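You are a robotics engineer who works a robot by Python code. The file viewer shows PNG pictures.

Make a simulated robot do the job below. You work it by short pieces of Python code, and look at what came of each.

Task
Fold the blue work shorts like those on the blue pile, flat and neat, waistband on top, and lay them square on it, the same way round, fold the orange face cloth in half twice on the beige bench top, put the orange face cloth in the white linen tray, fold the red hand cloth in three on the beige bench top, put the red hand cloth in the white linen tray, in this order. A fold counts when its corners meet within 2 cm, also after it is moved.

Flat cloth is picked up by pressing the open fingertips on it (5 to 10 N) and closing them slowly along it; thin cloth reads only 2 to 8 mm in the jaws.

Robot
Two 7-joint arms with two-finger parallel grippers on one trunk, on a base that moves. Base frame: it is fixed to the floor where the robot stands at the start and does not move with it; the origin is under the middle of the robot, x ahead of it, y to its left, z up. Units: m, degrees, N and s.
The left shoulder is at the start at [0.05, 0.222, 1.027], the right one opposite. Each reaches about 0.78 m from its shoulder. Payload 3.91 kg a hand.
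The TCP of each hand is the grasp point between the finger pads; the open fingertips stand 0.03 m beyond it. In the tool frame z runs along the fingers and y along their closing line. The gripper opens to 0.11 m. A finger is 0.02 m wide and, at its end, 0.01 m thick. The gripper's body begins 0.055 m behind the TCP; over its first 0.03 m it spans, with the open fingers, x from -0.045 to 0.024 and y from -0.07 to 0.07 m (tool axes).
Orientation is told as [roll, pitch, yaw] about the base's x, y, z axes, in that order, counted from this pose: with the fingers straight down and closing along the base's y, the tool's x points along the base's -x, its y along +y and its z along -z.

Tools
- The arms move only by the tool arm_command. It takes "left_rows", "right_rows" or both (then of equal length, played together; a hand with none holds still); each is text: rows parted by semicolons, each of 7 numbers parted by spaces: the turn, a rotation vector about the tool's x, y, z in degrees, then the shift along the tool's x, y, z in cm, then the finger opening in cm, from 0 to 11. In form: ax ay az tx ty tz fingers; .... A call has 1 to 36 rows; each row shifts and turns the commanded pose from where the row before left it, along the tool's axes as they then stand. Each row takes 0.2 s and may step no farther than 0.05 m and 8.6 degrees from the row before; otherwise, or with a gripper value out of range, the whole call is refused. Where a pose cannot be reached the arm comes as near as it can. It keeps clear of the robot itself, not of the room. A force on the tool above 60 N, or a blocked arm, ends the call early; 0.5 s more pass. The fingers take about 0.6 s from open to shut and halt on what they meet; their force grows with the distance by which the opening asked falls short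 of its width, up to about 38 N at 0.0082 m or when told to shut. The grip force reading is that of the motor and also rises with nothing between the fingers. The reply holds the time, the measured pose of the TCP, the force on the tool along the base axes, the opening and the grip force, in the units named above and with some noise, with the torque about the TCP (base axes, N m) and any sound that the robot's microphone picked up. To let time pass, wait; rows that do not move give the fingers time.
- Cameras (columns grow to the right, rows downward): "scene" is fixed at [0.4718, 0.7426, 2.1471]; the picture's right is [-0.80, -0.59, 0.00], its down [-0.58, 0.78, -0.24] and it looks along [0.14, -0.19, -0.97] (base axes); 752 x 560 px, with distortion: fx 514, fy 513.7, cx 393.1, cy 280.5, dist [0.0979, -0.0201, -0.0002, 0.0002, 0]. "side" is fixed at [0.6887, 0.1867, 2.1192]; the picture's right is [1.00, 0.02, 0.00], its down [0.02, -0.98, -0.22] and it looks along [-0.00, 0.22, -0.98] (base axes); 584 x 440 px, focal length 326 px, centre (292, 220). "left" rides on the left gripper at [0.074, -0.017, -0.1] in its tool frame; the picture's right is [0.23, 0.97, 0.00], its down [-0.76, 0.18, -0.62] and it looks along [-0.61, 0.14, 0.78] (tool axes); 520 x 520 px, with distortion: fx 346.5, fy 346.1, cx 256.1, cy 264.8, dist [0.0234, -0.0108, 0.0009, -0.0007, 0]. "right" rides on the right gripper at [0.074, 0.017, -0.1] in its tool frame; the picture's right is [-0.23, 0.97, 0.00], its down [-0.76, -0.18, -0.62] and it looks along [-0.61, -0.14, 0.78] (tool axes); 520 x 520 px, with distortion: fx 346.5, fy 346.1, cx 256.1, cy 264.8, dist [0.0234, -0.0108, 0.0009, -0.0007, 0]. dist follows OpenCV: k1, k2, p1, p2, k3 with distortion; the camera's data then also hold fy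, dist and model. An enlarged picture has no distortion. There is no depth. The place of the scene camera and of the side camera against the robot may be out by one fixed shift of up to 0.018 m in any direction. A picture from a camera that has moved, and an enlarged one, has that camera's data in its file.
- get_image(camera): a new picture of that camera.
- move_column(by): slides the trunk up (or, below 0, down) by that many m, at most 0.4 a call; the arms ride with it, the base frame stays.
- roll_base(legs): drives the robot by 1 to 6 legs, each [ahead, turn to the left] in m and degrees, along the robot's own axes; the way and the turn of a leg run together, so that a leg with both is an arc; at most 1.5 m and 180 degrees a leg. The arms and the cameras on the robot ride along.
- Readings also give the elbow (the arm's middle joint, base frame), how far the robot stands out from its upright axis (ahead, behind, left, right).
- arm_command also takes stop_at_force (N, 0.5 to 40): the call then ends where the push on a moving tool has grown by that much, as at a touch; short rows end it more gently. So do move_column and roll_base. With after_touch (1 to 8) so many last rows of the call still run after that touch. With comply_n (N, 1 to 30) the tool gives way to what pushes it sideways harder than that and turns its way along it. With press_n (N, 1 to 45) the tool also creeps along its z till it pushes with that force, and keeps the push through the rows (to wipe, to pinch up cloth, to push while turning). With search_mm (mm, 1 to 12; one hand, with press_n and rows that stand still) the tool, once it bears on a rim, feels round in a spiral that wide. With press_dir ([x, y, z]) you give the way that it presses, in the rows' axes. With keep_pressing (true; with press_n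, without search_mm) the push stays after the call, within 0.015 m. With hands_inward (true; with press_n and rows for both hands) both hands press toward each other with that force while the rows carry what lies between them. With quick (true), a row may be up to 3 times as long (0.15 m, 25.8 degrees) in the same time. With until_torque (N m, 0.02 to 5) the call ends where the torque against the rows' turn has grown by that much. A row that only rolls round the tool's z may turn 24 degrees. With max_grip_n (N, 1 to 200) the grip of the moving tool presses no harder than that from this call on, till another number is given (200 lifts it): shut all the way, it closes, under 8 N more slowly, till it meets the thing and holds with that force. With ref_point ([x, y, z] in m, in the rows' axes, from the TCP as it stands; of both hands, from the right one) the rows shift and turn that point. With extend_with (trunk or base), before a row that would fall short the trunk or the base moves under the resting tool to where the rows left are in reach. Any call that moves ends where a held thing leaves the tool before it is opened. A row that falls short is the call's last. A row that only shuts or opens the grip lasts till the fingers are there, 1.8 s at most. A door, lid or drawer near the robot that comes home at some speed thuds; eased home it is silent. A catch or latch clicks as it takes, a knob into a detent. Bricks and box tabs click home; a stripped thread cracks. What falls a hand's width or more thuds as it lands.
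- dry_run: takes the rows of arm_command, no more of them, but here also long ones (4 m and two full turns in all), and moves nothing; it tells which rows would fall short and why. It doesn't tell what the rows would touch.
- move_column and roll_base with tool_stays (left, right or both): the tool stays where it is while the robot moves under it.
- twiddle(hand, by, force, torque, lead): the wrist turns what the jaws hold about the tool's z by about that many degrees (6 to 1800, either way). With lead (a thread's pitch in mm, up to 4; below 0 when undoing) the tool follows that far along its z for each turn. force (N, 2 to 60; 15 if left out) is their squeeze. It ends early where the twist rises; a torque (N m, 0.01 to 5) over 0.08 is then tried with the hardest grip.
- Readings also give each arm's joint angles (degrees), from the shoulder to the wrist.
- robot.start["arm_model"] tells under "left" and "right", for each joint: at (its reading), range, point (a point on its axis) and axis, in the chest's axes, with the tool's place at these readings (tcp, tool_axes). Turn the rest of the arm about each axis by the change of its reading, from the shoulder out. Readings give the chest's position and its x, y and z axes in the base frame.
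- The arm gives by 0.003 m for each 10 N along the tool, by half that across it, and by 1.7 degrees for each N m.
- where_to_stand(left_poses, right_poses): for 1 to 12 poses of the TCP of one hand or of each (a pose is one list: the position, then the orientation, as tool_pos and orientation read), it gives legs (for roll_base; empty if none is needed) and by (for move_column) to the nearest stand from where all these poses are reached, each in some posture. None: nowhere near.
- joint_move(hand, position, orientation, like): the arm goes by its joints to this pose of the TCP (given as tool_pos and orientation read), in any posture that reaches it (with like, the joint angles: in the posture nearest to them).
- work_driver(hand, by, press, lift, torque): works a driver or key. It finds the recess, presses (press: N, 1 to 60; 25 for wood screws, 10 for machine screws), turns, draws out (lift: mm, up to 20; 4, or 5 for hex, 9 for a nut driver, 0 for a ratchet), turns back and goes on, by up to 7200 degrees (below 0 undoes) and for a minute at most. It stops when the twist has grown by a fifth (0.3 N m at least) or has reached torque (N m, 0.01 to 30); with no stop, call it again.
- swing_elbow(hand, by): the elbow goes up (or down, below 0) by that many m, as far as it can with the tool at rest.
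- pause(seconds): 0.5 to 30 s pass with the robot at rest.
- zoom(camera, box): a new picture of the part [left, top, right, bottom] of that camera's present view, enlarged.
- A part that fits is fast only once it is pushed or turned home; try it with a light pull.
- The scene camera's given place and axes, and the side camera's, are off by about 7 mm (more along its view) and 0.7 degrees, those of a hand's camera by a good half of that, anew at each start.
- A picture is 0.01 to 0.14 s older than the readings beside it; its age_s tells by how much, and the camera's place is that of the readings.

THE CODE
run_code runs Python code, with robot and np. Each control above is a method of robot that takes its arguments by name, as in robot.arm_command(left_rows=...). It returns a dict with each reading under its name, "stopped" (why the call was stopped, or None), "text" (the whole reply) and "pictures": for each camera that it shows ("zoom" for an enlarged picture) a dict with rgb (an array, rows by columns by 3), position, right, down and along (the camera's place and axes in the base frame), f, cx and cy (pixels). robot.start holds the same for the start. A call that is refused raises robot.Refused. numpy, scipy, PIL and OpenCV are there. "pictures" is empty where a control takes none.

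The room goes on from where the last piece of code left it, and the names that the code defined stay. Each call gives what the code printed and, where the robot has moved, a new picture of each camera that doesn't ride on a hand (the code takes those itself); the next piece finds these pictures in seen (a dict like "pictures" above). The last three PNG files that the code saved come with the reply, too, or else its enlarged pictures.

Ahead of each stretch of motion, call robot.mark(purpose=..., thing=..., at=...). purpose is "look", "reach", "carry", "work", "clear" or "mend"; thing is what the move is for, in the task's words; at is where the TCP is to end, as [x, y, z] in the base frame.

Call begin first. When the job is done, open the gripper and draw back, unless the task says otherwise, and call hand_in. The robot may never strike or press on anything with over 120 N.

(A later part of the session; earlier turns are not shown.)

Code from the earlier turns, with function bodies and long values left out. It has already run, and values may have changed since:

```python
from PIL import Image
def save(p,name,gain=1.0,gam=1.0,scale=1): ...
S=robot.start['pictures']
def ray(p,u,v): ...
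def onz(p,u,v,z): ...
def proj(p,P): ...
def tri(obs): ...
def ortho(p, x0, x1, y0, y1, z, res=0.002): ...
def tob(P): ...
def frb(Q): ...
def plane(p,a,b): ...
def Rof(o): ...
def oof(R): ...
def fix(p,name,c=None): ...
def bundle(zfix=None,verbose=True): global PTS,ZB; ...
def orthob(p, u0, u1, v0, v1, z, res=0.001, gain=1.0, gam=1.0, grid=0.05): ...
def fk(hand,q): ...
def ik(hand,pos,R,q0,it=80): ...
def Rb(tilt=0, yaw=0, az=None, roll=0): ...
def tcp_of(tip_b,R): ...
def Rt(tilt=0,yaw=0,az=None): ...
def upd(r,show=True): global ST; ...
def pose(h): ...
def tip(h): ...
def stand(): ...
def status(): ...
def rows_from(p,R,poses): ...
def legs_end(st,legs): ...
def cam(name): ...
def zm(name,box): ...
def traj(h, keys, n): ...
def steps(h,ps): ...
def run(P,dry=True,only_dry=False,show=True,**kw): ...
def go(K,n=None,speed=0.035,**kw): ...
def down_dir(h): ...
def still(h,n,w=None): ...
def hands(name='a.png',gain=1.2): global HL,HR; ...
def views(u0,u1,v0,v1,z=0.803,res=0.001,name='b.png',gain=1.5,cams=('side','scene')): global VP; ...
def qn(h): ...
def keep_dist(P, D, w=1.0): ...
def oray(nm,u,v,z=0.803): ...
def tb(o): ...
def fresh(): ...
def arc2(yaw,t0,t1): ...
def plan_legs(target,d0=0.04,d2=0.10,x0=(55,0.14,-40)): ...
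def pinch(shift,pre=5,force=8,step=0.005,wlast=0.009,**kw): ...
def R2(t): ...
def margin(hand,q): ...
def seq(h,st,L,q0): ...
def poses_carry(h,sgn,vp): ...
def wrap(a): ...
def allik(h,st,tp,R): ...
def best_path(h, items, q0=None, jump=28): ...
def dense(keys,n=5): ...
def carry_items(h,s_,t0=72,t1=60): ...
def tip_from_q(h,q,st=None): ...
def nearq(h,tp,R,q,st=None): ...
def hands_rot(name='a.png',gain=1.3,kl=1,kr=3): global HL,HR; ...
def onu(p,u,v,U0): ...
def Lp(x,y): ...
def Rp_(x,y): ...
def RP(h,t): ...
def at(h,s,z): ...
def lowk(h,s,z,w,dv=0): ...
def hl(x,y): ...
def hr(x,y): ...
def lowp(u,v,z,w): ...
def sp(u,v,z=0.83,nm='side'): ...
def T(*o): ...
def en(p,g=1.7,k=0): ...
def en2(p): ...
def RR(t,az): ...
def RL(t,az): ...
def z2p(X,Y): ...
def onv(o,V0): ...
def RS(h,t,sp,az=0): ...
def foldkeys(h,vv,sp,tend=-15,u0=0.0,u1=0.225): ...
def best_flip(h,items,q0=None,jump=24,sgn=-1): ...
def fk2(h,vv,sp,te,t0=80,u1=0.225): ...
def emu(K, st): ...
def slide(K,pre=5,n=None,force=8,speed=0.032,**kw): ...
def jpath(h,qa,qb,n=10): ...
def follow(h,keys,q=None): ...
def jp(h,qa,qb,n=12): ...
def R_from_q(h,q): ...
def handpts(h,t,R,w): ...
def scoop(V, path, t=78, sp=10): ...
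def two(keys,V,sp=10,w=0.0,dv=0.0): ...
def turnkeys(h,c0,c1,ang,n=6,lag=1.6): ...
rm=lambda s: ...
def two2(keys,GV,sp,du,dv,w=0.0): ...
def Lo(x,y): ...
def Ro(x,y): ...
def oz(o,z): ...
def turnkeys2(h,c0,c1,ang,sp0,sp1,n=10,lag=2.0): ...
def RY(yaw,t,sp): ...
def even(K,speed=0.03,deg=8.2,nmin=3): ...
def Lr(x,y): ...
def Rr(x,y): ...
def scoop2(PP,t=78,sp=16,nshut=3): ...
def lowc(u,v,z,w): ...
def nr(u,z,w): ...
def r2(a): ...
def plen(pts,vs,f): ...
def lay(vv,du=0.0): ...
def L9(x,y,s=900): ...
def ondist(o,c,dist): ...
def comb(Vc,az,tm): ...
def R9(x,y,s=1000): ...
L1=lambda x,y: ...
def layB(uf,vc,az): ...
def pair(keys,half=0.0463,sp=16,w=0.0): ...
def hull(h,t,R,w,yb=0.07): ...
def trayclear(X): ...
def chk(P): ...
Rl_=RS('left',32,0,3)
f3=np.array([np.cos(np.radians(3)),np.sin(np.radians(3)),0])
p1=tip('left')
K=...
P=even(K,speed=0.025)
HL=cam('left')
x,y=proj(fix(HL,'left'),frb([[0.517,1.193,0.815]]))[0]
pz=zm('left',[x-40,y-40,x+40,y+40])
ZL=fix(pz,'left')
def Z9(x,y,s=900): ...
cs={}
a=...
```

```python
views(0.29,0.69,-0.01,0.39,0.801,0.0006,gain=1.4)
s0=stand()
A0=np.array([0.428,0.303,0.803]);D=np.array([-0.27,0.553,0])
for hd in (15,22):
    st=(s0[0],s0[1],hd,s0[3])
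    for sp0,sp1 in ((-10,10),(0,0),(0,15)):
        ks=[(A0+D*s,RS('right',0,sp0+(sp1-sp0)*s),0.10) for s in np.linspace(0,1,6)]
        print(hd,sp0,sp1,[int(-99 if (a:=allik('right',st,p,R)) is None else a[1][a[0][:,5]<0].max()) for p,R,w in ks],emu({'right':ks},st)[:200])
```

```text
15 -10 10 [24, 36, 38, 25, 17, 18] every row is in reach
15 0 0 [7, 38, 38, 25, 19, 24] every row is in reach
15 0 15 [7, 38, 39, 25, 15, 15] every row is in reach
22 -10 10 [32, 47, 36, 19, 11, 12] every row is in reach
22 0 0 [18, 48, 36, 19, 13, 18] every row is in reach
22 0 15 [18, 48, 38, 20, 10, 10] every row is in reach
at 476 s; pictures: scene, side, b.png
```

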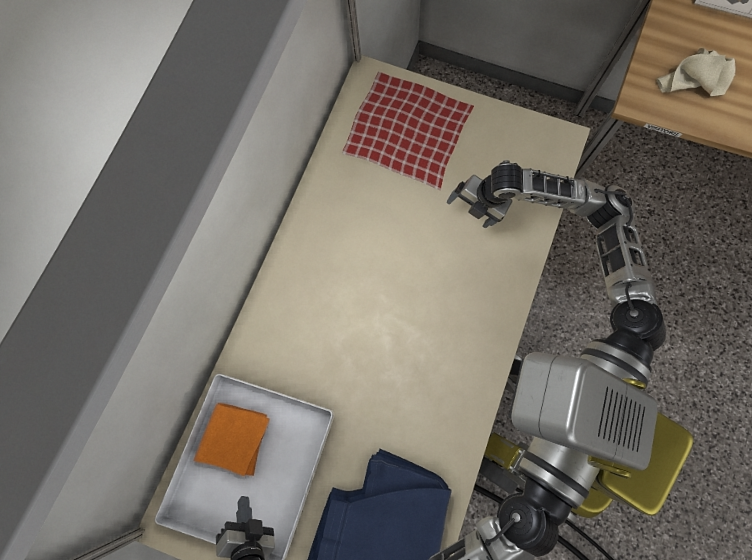

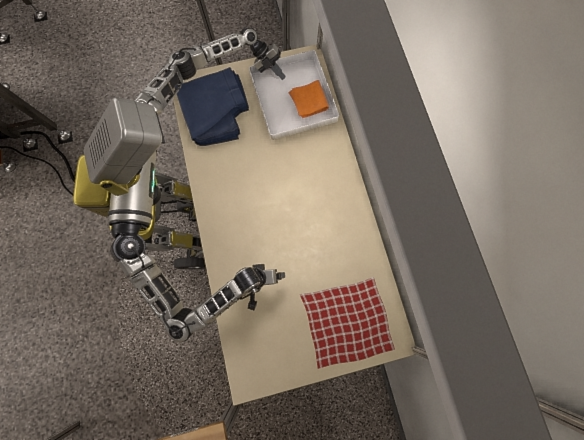

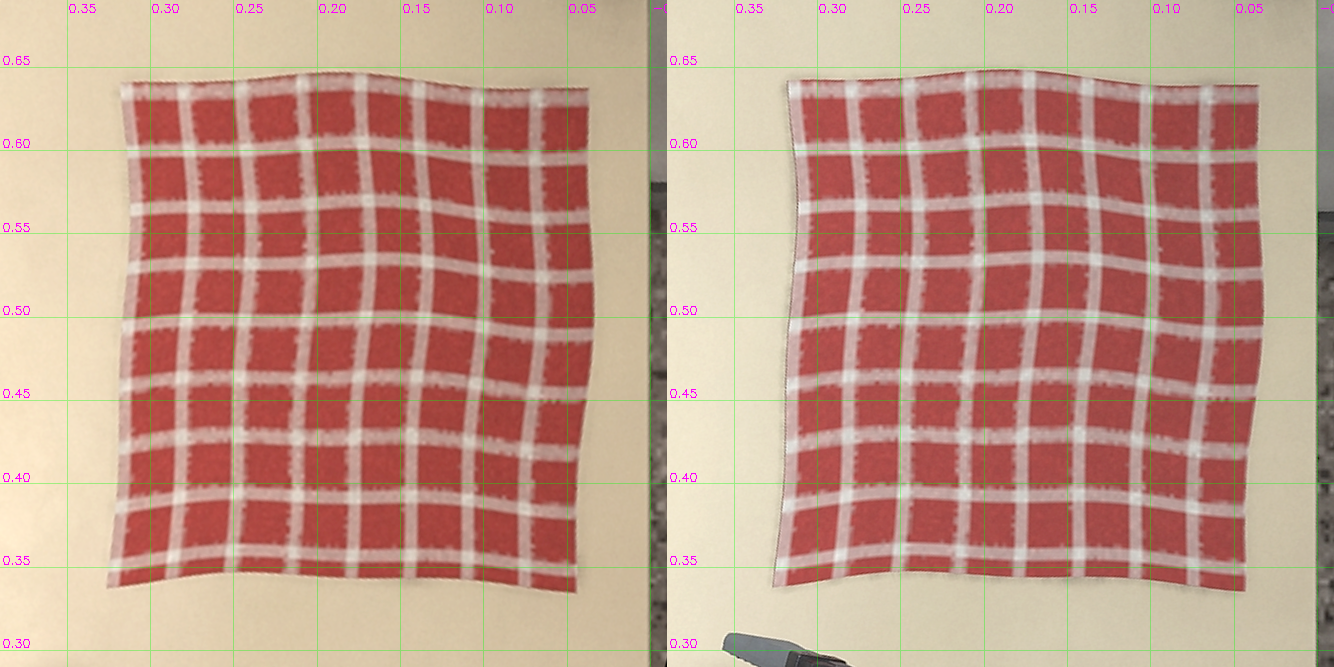

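```python
K={'left':[(0.3,[0.46,1.19,0.93],RS('left',32,24,0),0.03),(1,[0.31,0.95,0.97],RS('left',15,8,-13),0.08)],
   'right':[(1,[0.33,0.345,0.885],RS('right',6,-5,-3),0.10)]}
P=even(K,speed=0.035);chk({'left':P['left'][:4]})
robot.mark(purpose='reach',thing='red hand cloth',at=list(map(float,tcp_of(np.array([0.428,0.293,0.803]),RS('right',0,-5)))))
run(P)
r=upd(robot.roll_base(legs=[[0.0,31]],tool_stays='right'))
```

```text
[('left', [0.499, 1.234, 0.867], 0.037, 0.854)]
[('left', [0.486, 1.221, 0.894], 0.054, 0.881)]
[('left', [0.472, 1.205, 0.918], 0.079, 0.903)]
[('left', [0.454, 1.183, 0.933], 0.082, 0.916)]
t 479.3 stand [ -0.155   0.825 -12.8     1.098]
  left tip [0.3112 0.9493 0.971 ] ori [14.8, -7.9, -89.3] F [2.0, 0.4, -0.4] w 0.081 g 0.1 q [  73   58  -52  118   85 -100  -35] el [0.16 1.23 1.06]
  right tip [0.3303 0.3453 0.8852] ori [-6.1, 5.0, 101.9] F [-0.5, 0.1, 1.8] w 0.0989 g 0.1 q [  70   39  -50   64   58 -101  -86] el [0.03 0.37 1.03]
t 484.4 stand [-0.155  0.825 17.6    1.098]
  left tip [0.1821 1.171  0.9709] ori [14.8, -8.0, -58.7] F [-0.1, 0.9, -0.7] w 0.081 g 0.0 q [  73   58  -52  118   85 -100  -36] el [-0.09  1.34  1.06]
  right tip [0.3278 0.3431 0.8847] ori [-6.1, 5.0, 101.7] F [-0.3, 2.5, -1.2] w 0.0989 g 0.0 q [ 36 106 -49  92  96 -73 -77] el [0.02 0.34 1.16]
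at 484 s; pictures: scene, side
```

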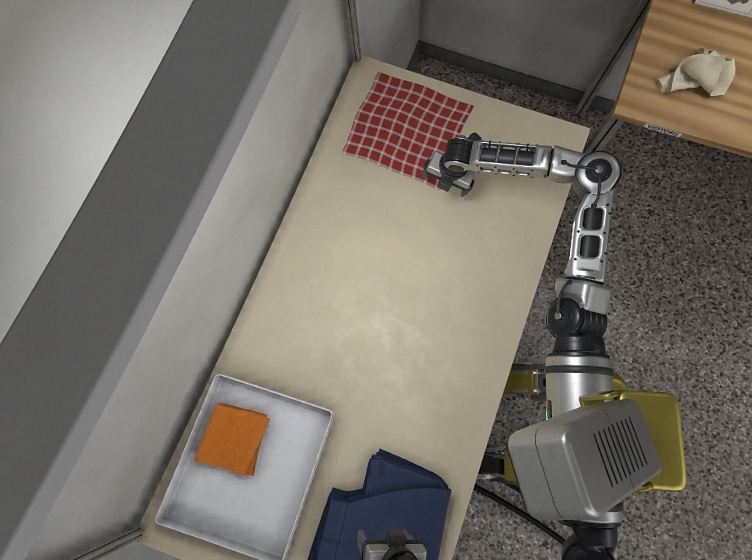

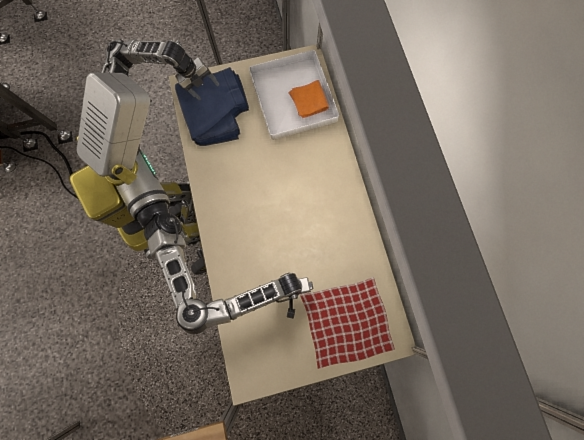

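```python
Rr_=RS('right',0,-6)
K={'right':[(0.7,[0.415,0.298,0.84],RS('right',1,-6),0.10),(1,[0.428,0.293,0.809],Rr_,0.10)]}
run(even(K,speed=0.03))
D=np.array([-0.27,0.568,0]);A0=tip('right').copy()
run({'right':[(tcp_of(A0+D*s-[0,0,0.008],Rr_),Rr_,0.1) for s in np.linspace(0,1,9)]},only_dry=True)
robot.mark(purpose='carry',thing='red hand cloth',at=list(map(float,tcp_of(A0+D,Rr_))))
slide({'right':[(1,A0+D*0.22,Rr_,0.10)]},pre=5,n=7,force=7)
S['side']=cam('side');S['scene']=cam('scene')
views(0.22,0.66,0.10,0.52,0.801,0.00065,gain=1.4)
HR=cam('right')
Image.fromarray(np.rot90(en(HR,1.15),3)).resize((800,800),Image.BICUBIC).save('a.png')
```

```text
t 486.2 stand [-0.155  0.825 17.6    1.098]
  left tip [0.182  1.1711 0.9709] ori [14.8, -8.0, -58.7] F [0.4, 0.9, -1.0] w 0.081 g 0.0 q [  73   58  -52  118   85 -100  -36] el [-0.09  1.34  1.06]
  right tip [0.4278 0.2932 0.8089] ori [-0.2, 5.9, 105.4] F [-0.4, 1.3, 1.0] w 0.0989 g 0.0 q [  55   66  -38   38   61  -89 -106] el [0.16 0.41 1.03]
DRY: every row is in reach {'right': array([0.079, 0.224])}
t 489.3 stand [-0.156  0.826 17.6    1.098]
  left tip [0.1816 1.1712 0.971 ] ori [14.8, -8.0, -58.7] F [0.5, 0.9, -1.0] w 0.081 g 0.0 q [  73   58  -52  118   85 -100  -36] el [-0.09  1.34  1.06]
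  right tip [0.3693 0.4177 0.8026] ori [0.1, 6.2, 105.5] F [0.8, -0.5, 7.1] w 0.0987 g 0.1 q [ 29  80 -34  86  76 -87 -71] el [0.09 0.37 1.05]
at 489 s; pictures: scene, side, b.png, a.png
```

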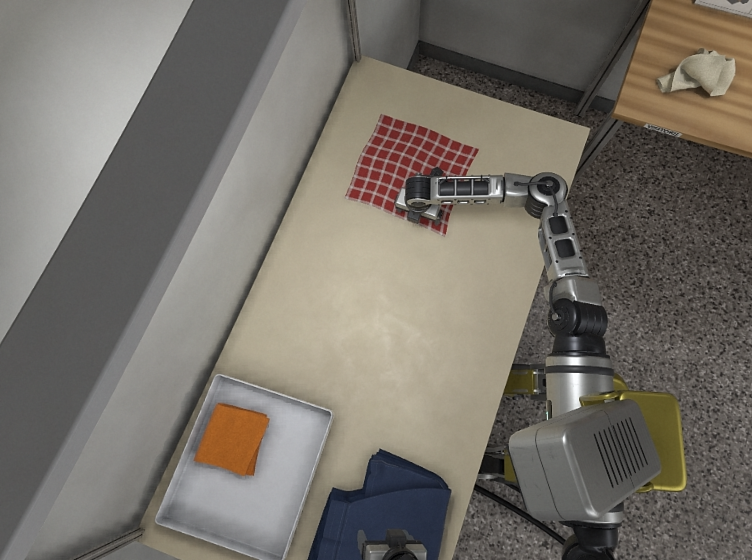

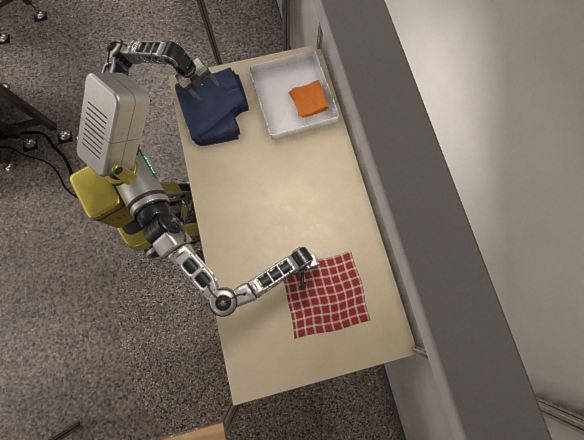

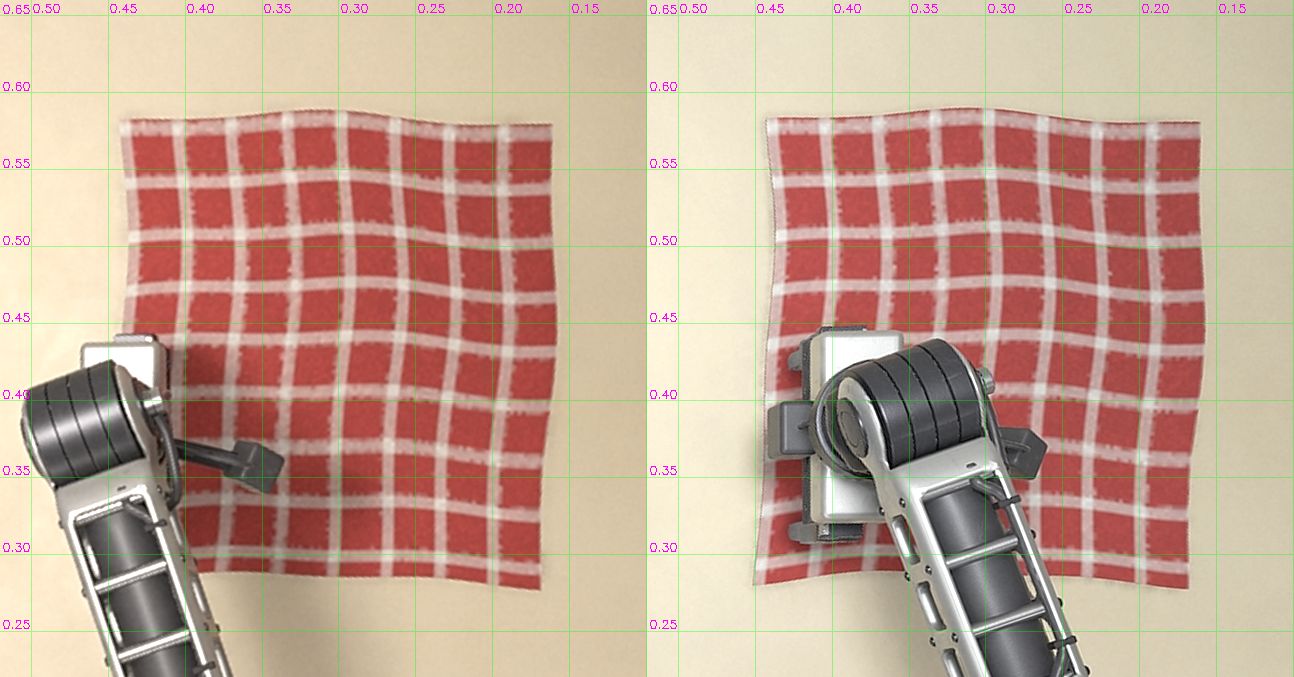

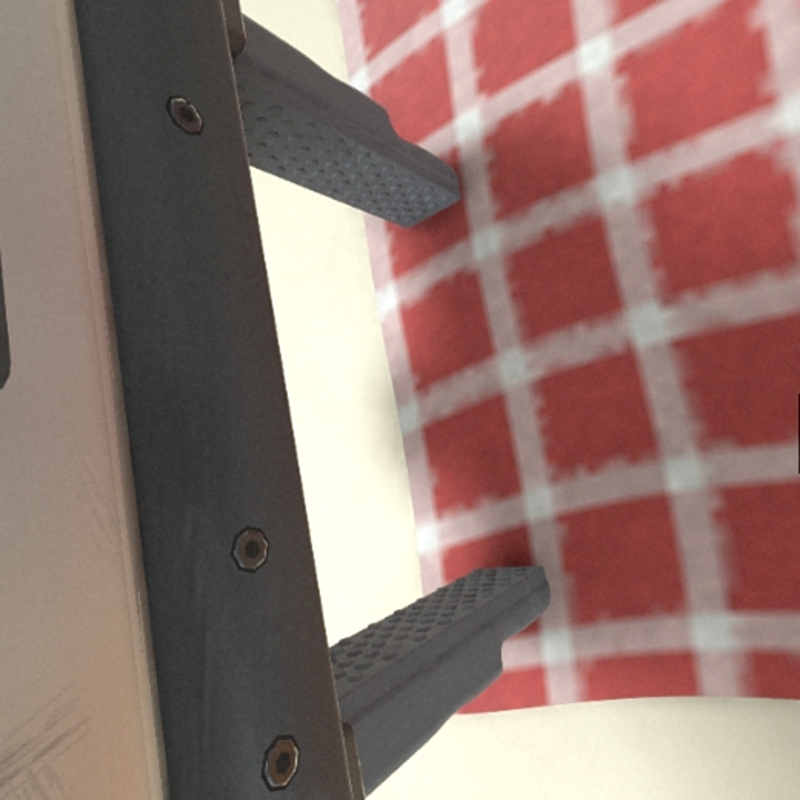

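```python
e=A0+D;e[2]=tip('right')[2]
slide({'right':[(1,e,Rr_,0.10)]},pre=0,n=18,force=7)
K={'right':[(0.3,e+[0.002,-0.004,0.03],Rr_,0.10),(1,[0.24,0.72,0.87],RS('right',4,8,12),0.07)]}
robot.mark(purpose='clear',thing='red hand cloth',at=list(map(float,tcp_of(np.array([0.24,0.72,0.87]),Rr_))))
run(even(K,speed=0.03))
S['side']=cam('side');S['scene']=cam('scene')
views(0.0,0.44,0.54,0.96,0.801,0.00065,gain=1.4)
```

```text
t 493.3 stand [-0.156  0.825 17.6    1.098]
  left tip [0.1819 1.171  0.971 ] ori [14.8, -8.0, -58.7] F [0.5, 0.9, -1.1] w 0.081 g 0.1 q [  73   58  -52  118   85 -100  -36] el [-0.09  1.34  1.06]
  right tip [0.1581 0.8619 0.8026] ori [0.0, 5.8, 105.5] F [1.4, -2.1, 6.5] w 0.0989 g 0.1 q [  52   21  -68  119   62 -117   14] el [0.2  0.62 0.93]
t 495.7 stand [-0.155  0.825 17.6    1.098]
  left tip [0.182  1.1709 0.971 ] ori [14.8, -8.0, -58.7] F [1.0, 0.8, -1.2] w 0.081 g 0.1 q [  73   58  -52  118   85 -100  -36] el [-0.09  1.34  1.06]
  right tip [0.2394 0.7199 0.8676] ori [-3.8, -7.9, 117.8] F [1.0, 2.0, -1.3] w 0.0688 g 0.0 q [ 67  68 -68 131  84 -88 -23] el [0.16 0.41 1.06]
at 496 s; pictures: scene, side, b.png
```

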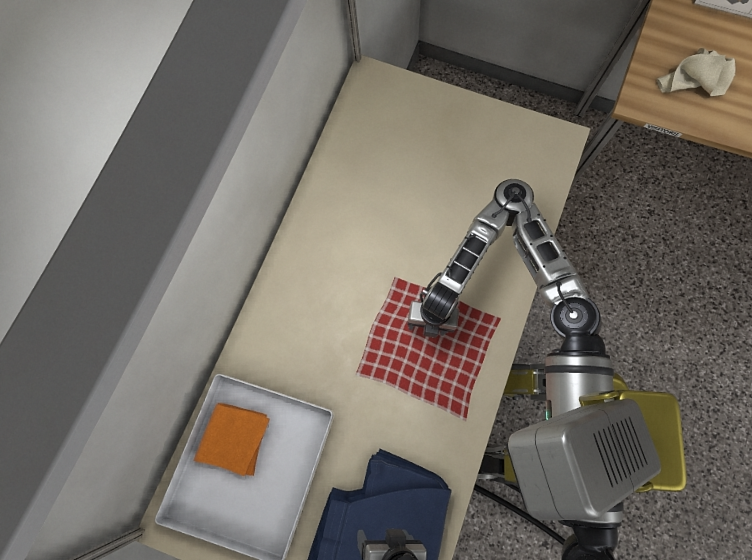

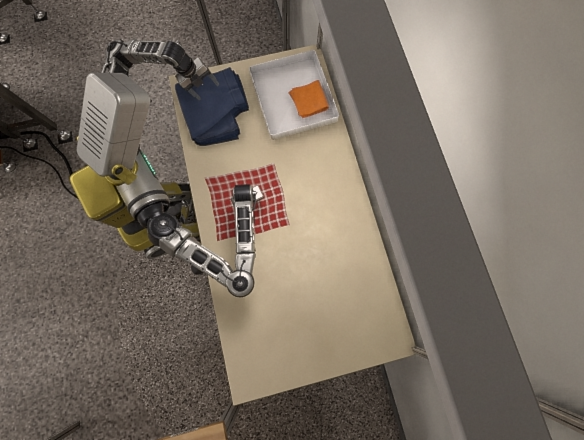

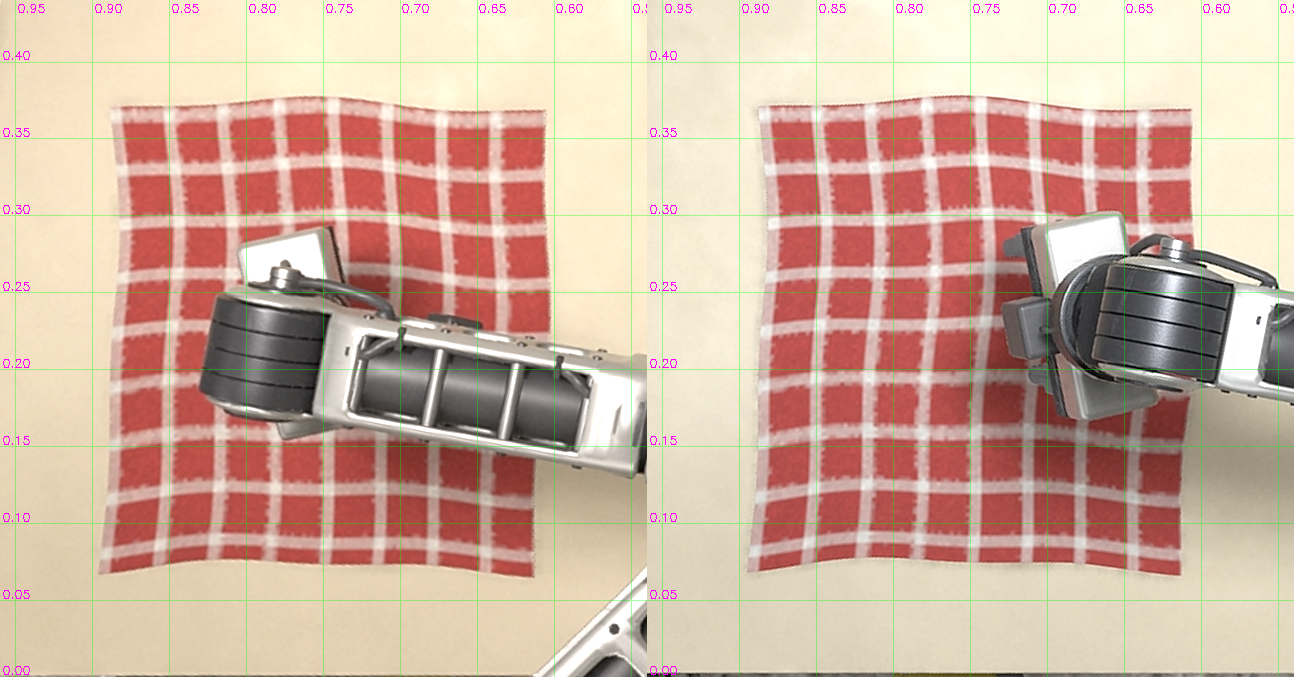

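```python
robot.mark(purpose='reach',thing='red hand cloth',at=list(map(float,tcp_of(np.array([0.135,0.86,0.803]),RS('left',0,8)))))
r=upd(robot.move_column(by=0.115))
legs=[[-0.205,0],[-0.035,-17.6]];print(legs_end(stand(),legs))
r=upd(robot.roll_base(legs=legs))
S['side']=cam('side');S['scene']=cam('scene')
views(0.03,0.40,0.57,0.93,0.801,0.00055,gain=1.4)
```

```text
t 497.6 stand [-0.155  0.825 17.6    1.214]
  left tip [0.182  1.1712 1.0853] ori [14.8, -8.0, -58.7] F [2.2, -0.2, -0.9] w 0.081 g 0.1 q [  72   58  -51  118   85 -100  -36] el [-0.09  1.34  1.17]
  right tip [0.2392 0.7194 0.9818] ori [-3.7, -7.9, 117.8] F [0.4, 0.4, 1.1] w 0.0688 g 0.0 q [ 68  68 -68 131  84 -87 -23] el [0.16 0.41 1.17]
[-0.3851  0.7579  0.    ]
t 500.4 stand [-0.381  0.758 -0.3    1.214]
  left tip [0.0474 0.9811 1.0863] ori [14.8, -8.0, -76.9] F [1.7, -1.8, -0.6] w 0.081 g 0.1 q [  72   58  -51  118   85 -100  -36] el [-0.16  1.22  1.17]
  right tip [-0.039   0.5345  0.9826] ori [-4.0, -7.9, 99.6] F [0.5, 0.4, -0.1] w 0.0688 g 0.1 q [ 68  68 -68 132  84 -87 -23] el [-0.21  0.27  1.17]
at 500 s; pictures: scene, side, b.png
```

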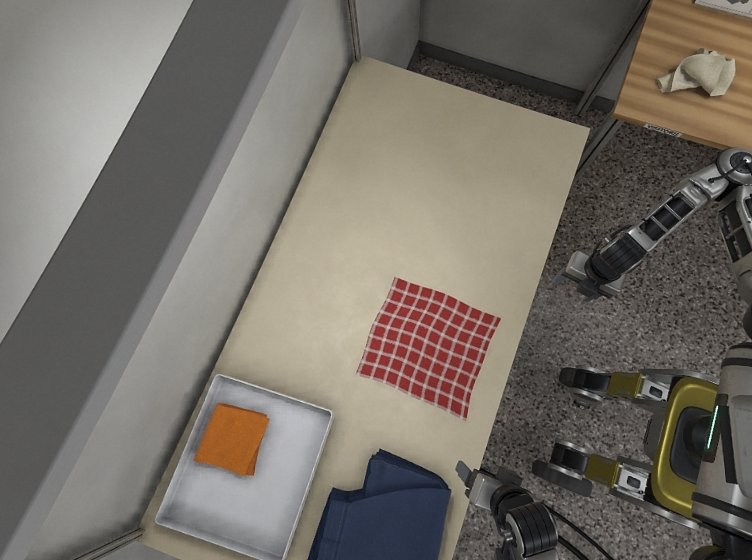

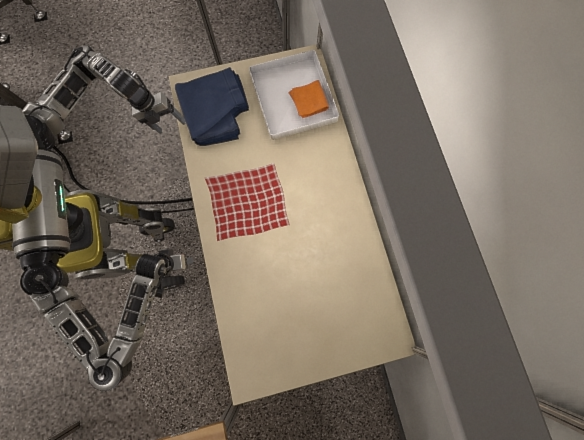

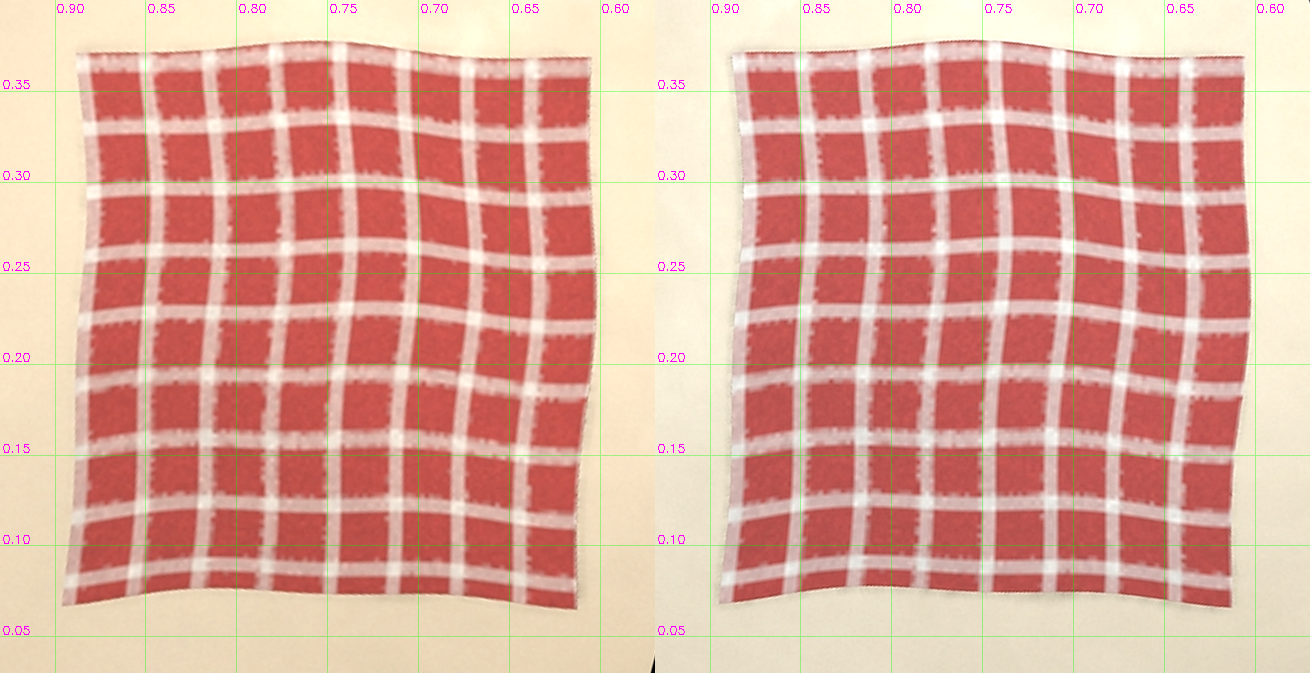

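```python
VP_={'left':0.862,'right':0.640}
K={h:[(0.78,[0.140,v+(0.006 if h=='left' else -0.006),0.845],RS(h,2,12),0.06),(1,[0.146,v,0.811],RS(h,0,12),0.06)] for h,v in VP_.items()}
run(even(K,speed=0.035))
K={h:[(1,tip(h)+[-0.0885,0,0],RS(h,0,12),0.06)] for h in VP_}
robot.mark(purpose='carry',thing='red hand cloth',at=list(map(float,tcp_of(np.array(K['left'][0][1]),RS('left',0,12)))))
slide(K,pre=5,n=7,force=7)
hands_rot()
S['side']=cam('side');S['scene']=cam('scene')
views(-0.06,0.31,0.57,0.93,0.801,0.00055,gain=1.4)
```

```text
t 503.7 stand [-0.381  0.758 -0.3    1.213]
  left tip [0.1469 0.8615 0.8115] ori [0.1, -12.1, -74.5] F [1.3, -0.1, -0.9] w 0.061 g 0.1 q [ 57  22 -67  64  68 -77 -53] el [-0.09  1.07  1.06]
  right tip [0.1463 0.64   0.8108] ori [0.1, -11.9, 105.2] F [-0.4, -0.7, 0.5] w 0.0589 g 0.0 q [ 62  24 -77  64  76 -73 -53] el [-0.08  0.43  1.08]
t 506.6 stand [-0.382  0.758 -0.3    1.213]
  left tip [0.0597 0.8613 0.8024] ori [0.1, -11.9, -74.7] F [4.9, 0.3, 7.4] w 0.06 g 0.0 q [ 48  32 -68  90  63 -78 -39] el [-0.13  1.12  1.04]
  right tip [0.0594 0.641  0.8037] ori [-0.3, -12.3, 105.8] F [1.3, 2.2, 7.1] w 0.0587 g 0.1 q [ 55  36 -78  90  69 -71 -38] el [-0.12  0.38  1.07]
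at 507 s; pictures: scene, side, a.png, b.png
```

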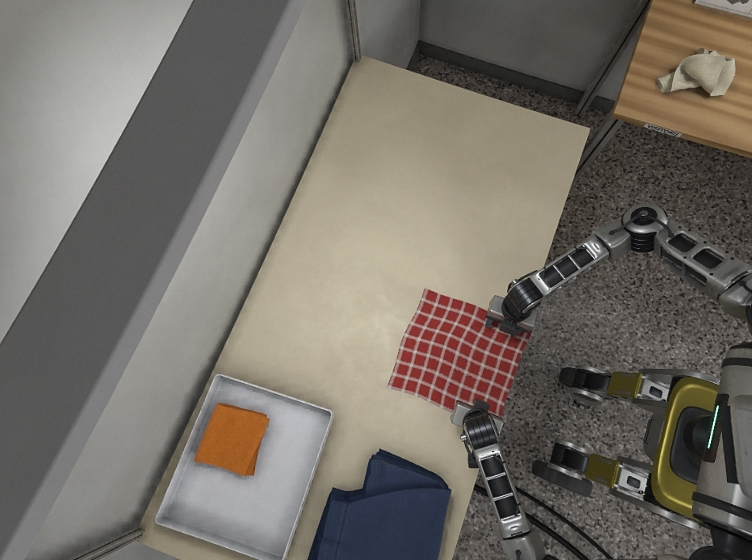

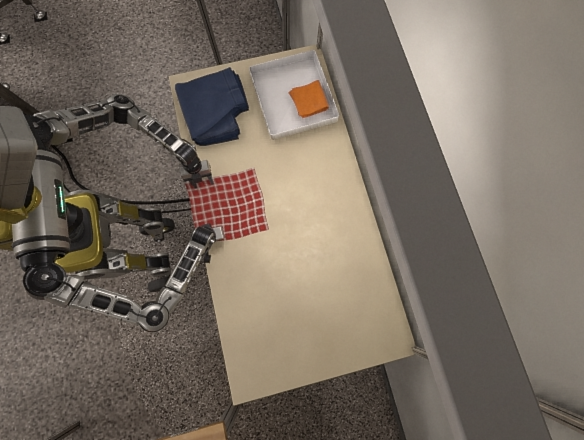

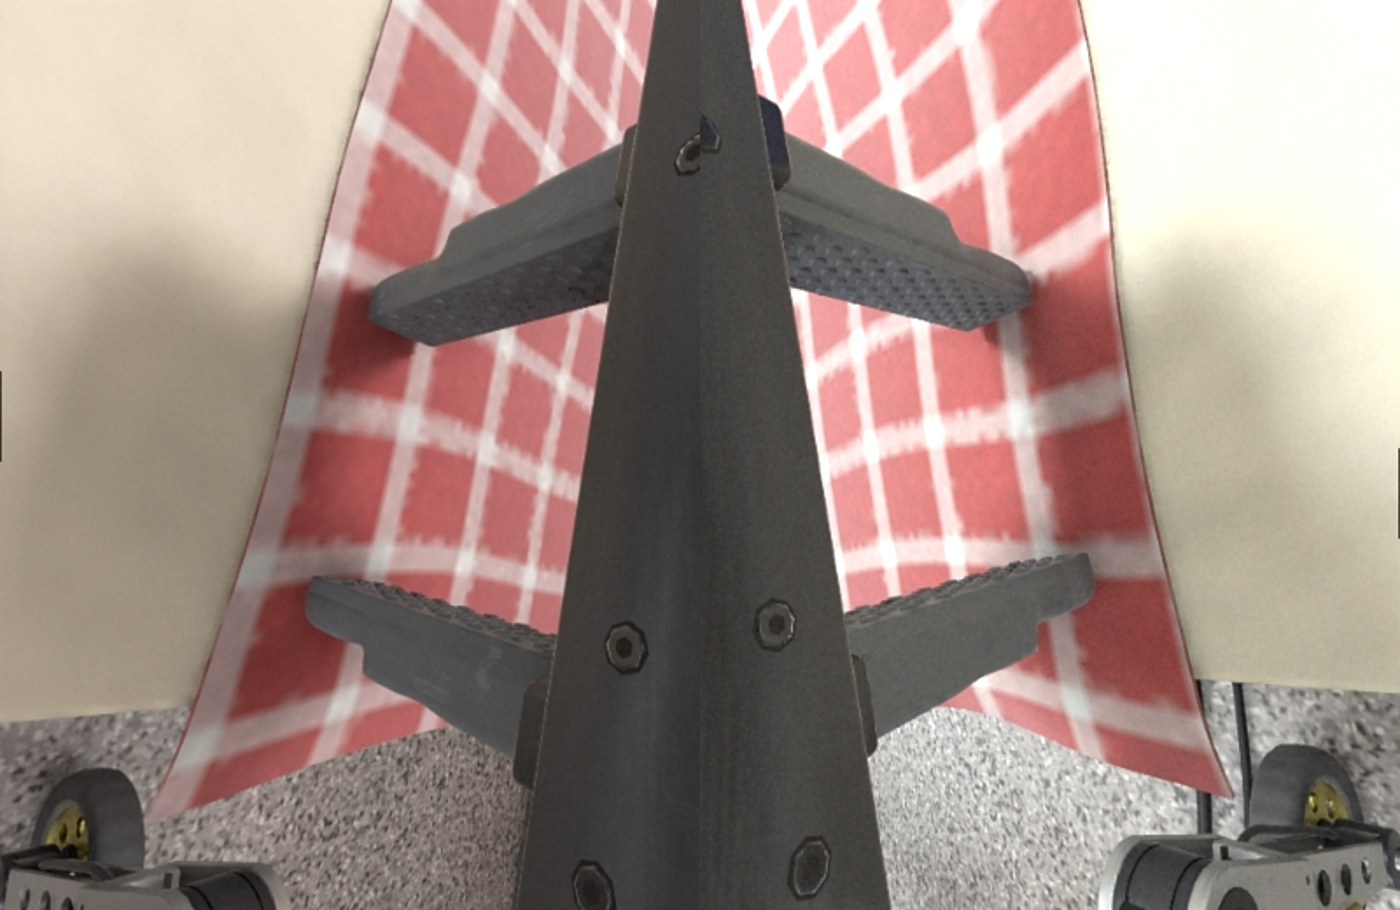

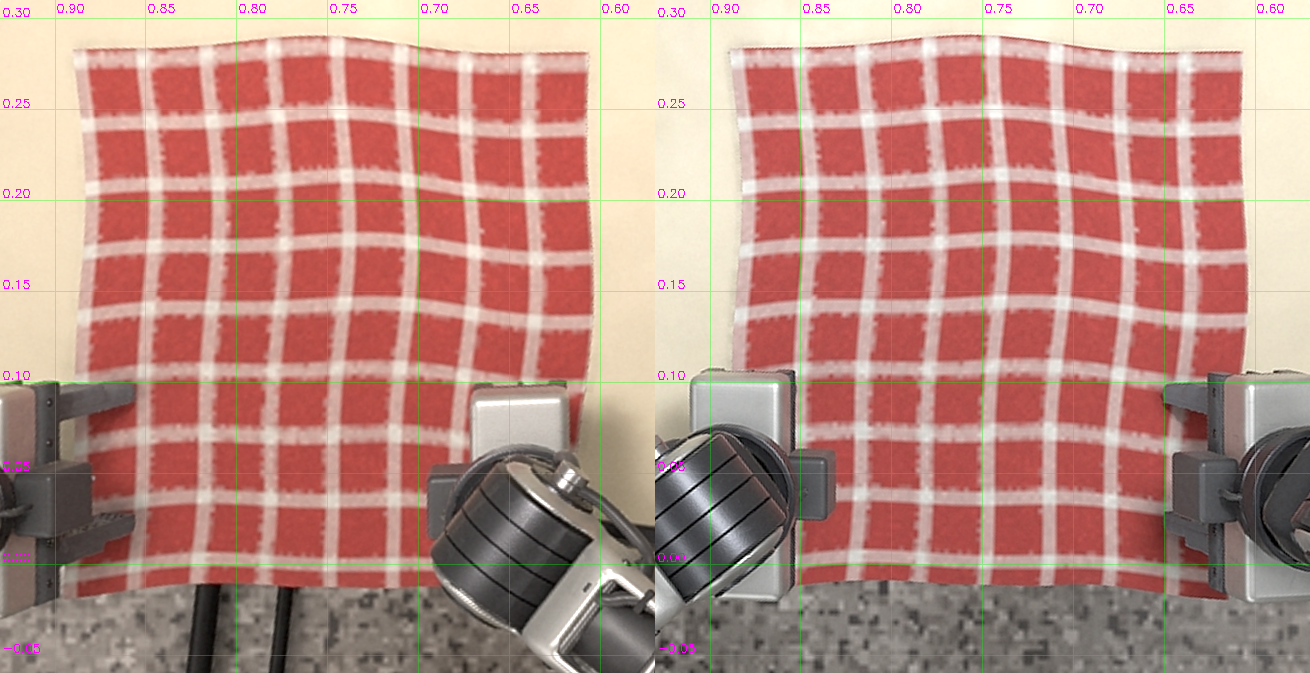

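```python
print(onv(Lr(148,821),0.896),onv(Rr(1231,796),0.6145))
K={h:[(1,tip(h)+[-0.0075,0,0],pose(h)[1],0.06)] for h in VP_}
slide(K,pre=1,n=2,force=7)
VS={'left':(0.866,0.912,0.916,0.876),'right':(0.636,0.598,0.594,0.634)}
K={h:[(0.15,[0.050,v[0],0.824],RS(h,4,12),0.06),(0.52,[0.008,v[1],0.842],RS(h,45,12),0.06),(0.80,[-0.012,v[2],0.803],RS(h,75,12),0.06),(1,[-0.007,v[3],0.798],RS(h,78,12),0.06)] for h,v in VS.items()}
P=even(K,speed=0.022)
robot.mark(purpose='reach',thing='red hand cloth',at=list(map(float,P['left'][-1][0])))
run(P)
hands_rot()
S['side']=cam('side');S['scene']=cam('scene')
views(-0.06,0.31,0.57,0.93,0.801,0.00055,gain=1.4)
```

```text
[-0.0194  0.896   0.8008] [-0.0225  0.6145  0.7927]
t 507.6 stand [-0.382  0.758 -0.3    1.213]
  left tip [0.0522 0.8609 0.8024] ori [0.1, -11.9, -74.7] F [4.5, 1.4, 6.5] w 0.06 g 0.1 q [ 48  33 -68  92  63 -78 -38] el [-0.13  1.13  1.04]
  right tip [0.0518 0.6406 0.8037] ori [-0.3, -12.3, 105.7] F [0.5, 0.7, 8.2] w 0.0587 g 0.1 q [ 54  36 -78  92  69 -71 -37] el [-0.13  0.37  1.07]
t 510.6 stand [-0.381  0.758 -0.3    1.213]
  left tip [-0.0088  0.8769  0.7942] ori [77.9, -2.6, -86.3] F [2.9, 0.2, -1.0] w 0.06 g 0.1 q [  3  41 -72 104 -76 -56  24] el [-0.31  1.16  0.98]
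  right tip [-0.0094  0.6338  0.7938] ori [-78.0, -2.3, 116.9] F [1.0, -0.7, 2.4] w 0.0589 g 0.0 q [ 12  42 -84 104 -72 -62  26] el [-0.28  0.35  0.99]
at 511 s; pictures: scene, side, a.png, b.png
```

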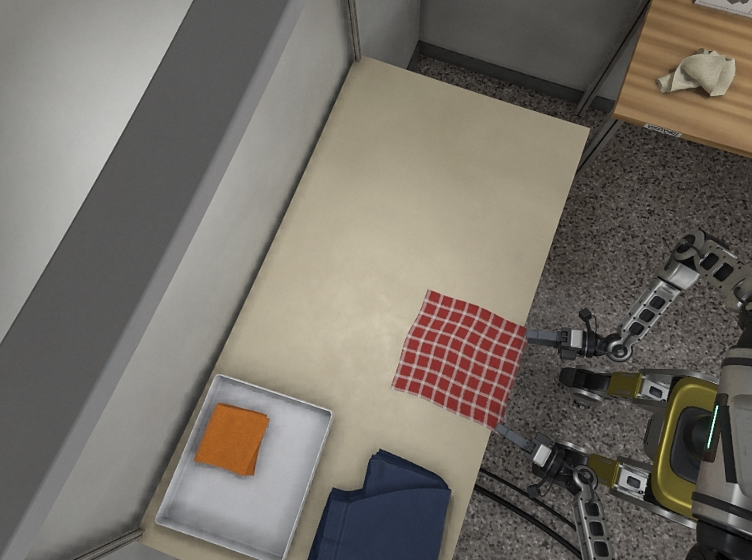

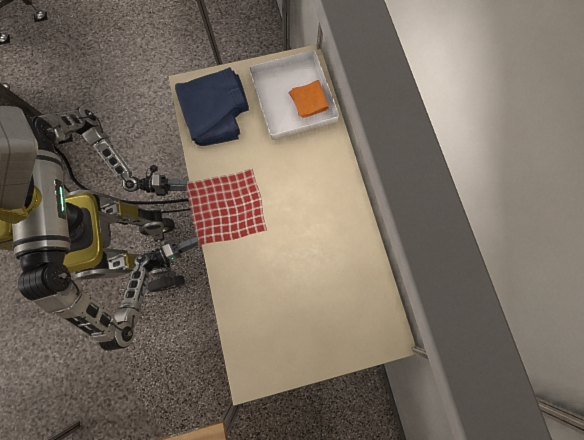

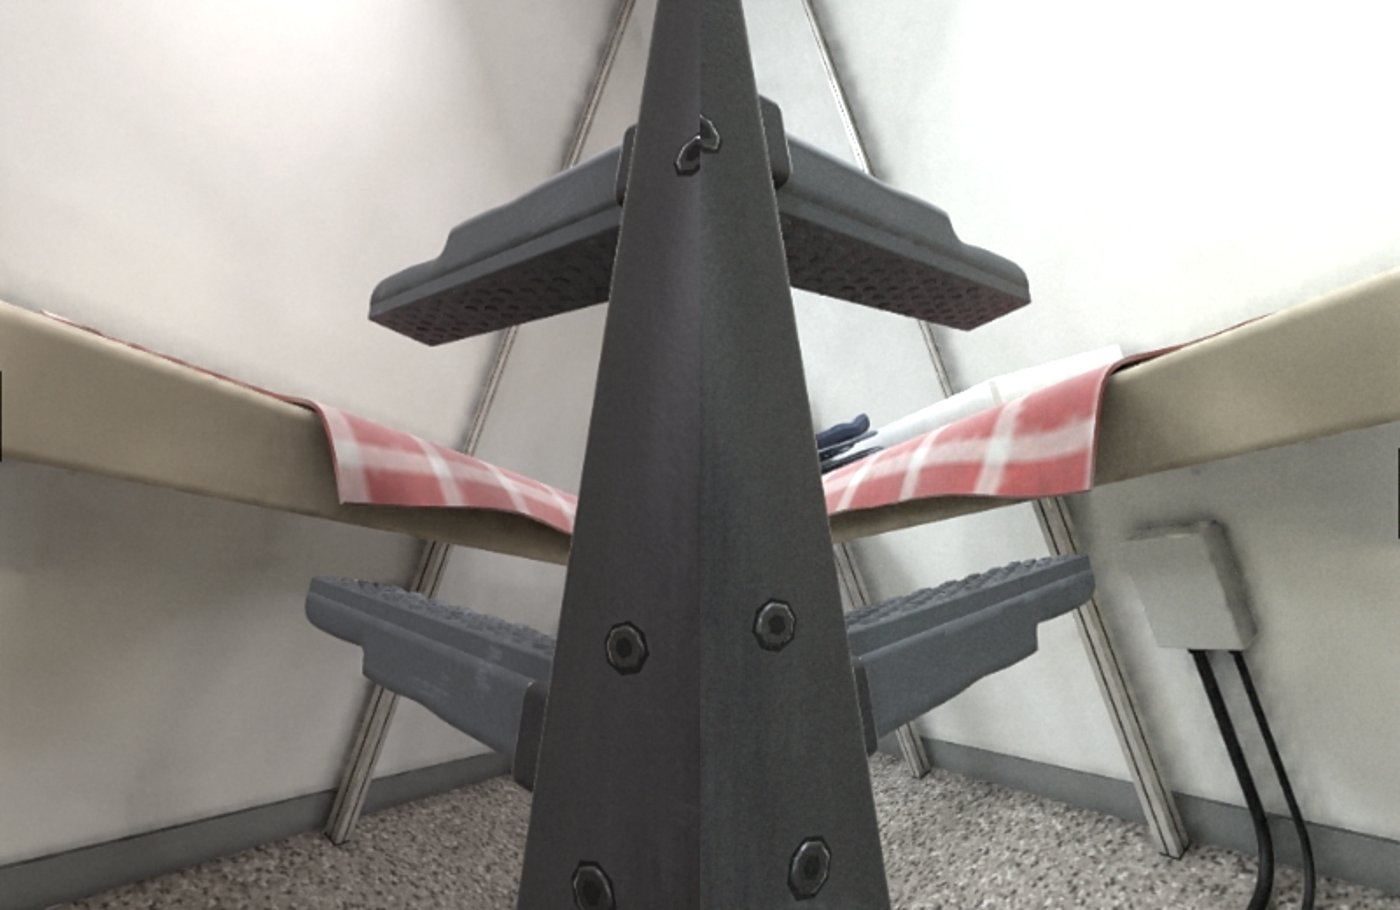

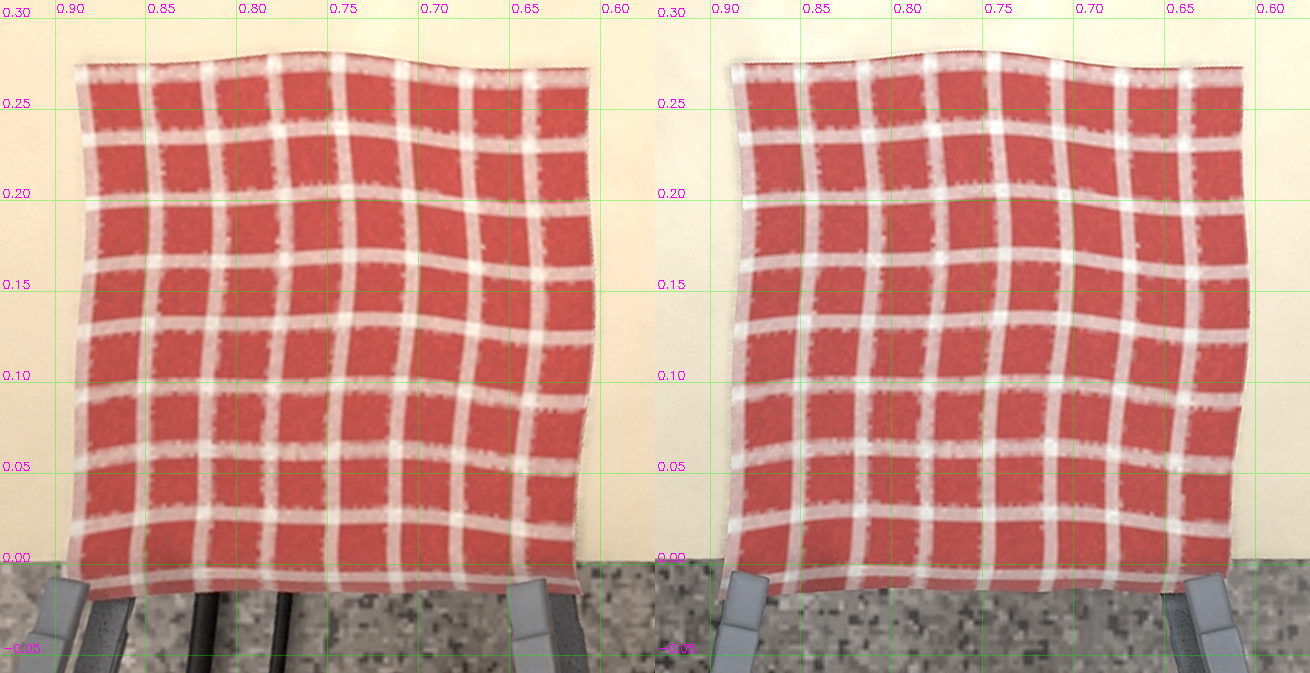

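```python
print(onv(Lr(340,502),0.895),onv(Rr(1090,488),0.614))
path=[(-0.007,0.766,0.056),(-0.003,0.772,0.050),(-0.0035,0.778,0.044),(-0.005,0.784,0.038),(-0.007,0.790,0.031),(-0.009,0.795,0.024),(-0.010,0.799,0.018)]
scoop2({'left':[(u,0.878,z,w) for u,z,w in path],'right':[(u,0.631,z,w) for u,z,w in path]},t=82,sp=12,nshut=0)
hands_rot()
```

```text
[-0.0263  0.895   0.7823] [-0.0183  0.614   0.7788]
t 512.3 stand [-0.381  0.758 -0.3    1.213]
  left tip [-0.0088  0.8782  0.8081] ori [82.4, -1.7, -86.5] F [4.7, -1.1, -2.3] w 0.0182 g 0.2 q [  2  41 -72 103 -82 -58  26] el [-0.31  1.16  0.98]
  right tip [-0.008   0.6301  0.8078] ori [-82.2, -1.6, 117.5] F [0.8, 0.8, 1.4] w 0.0177 g 0.0 q [ 12  43 -84 103 -77 -64  29] el [-0.28  0.34  0.99]
at 512 s; pictures: scene, side, a.png
```

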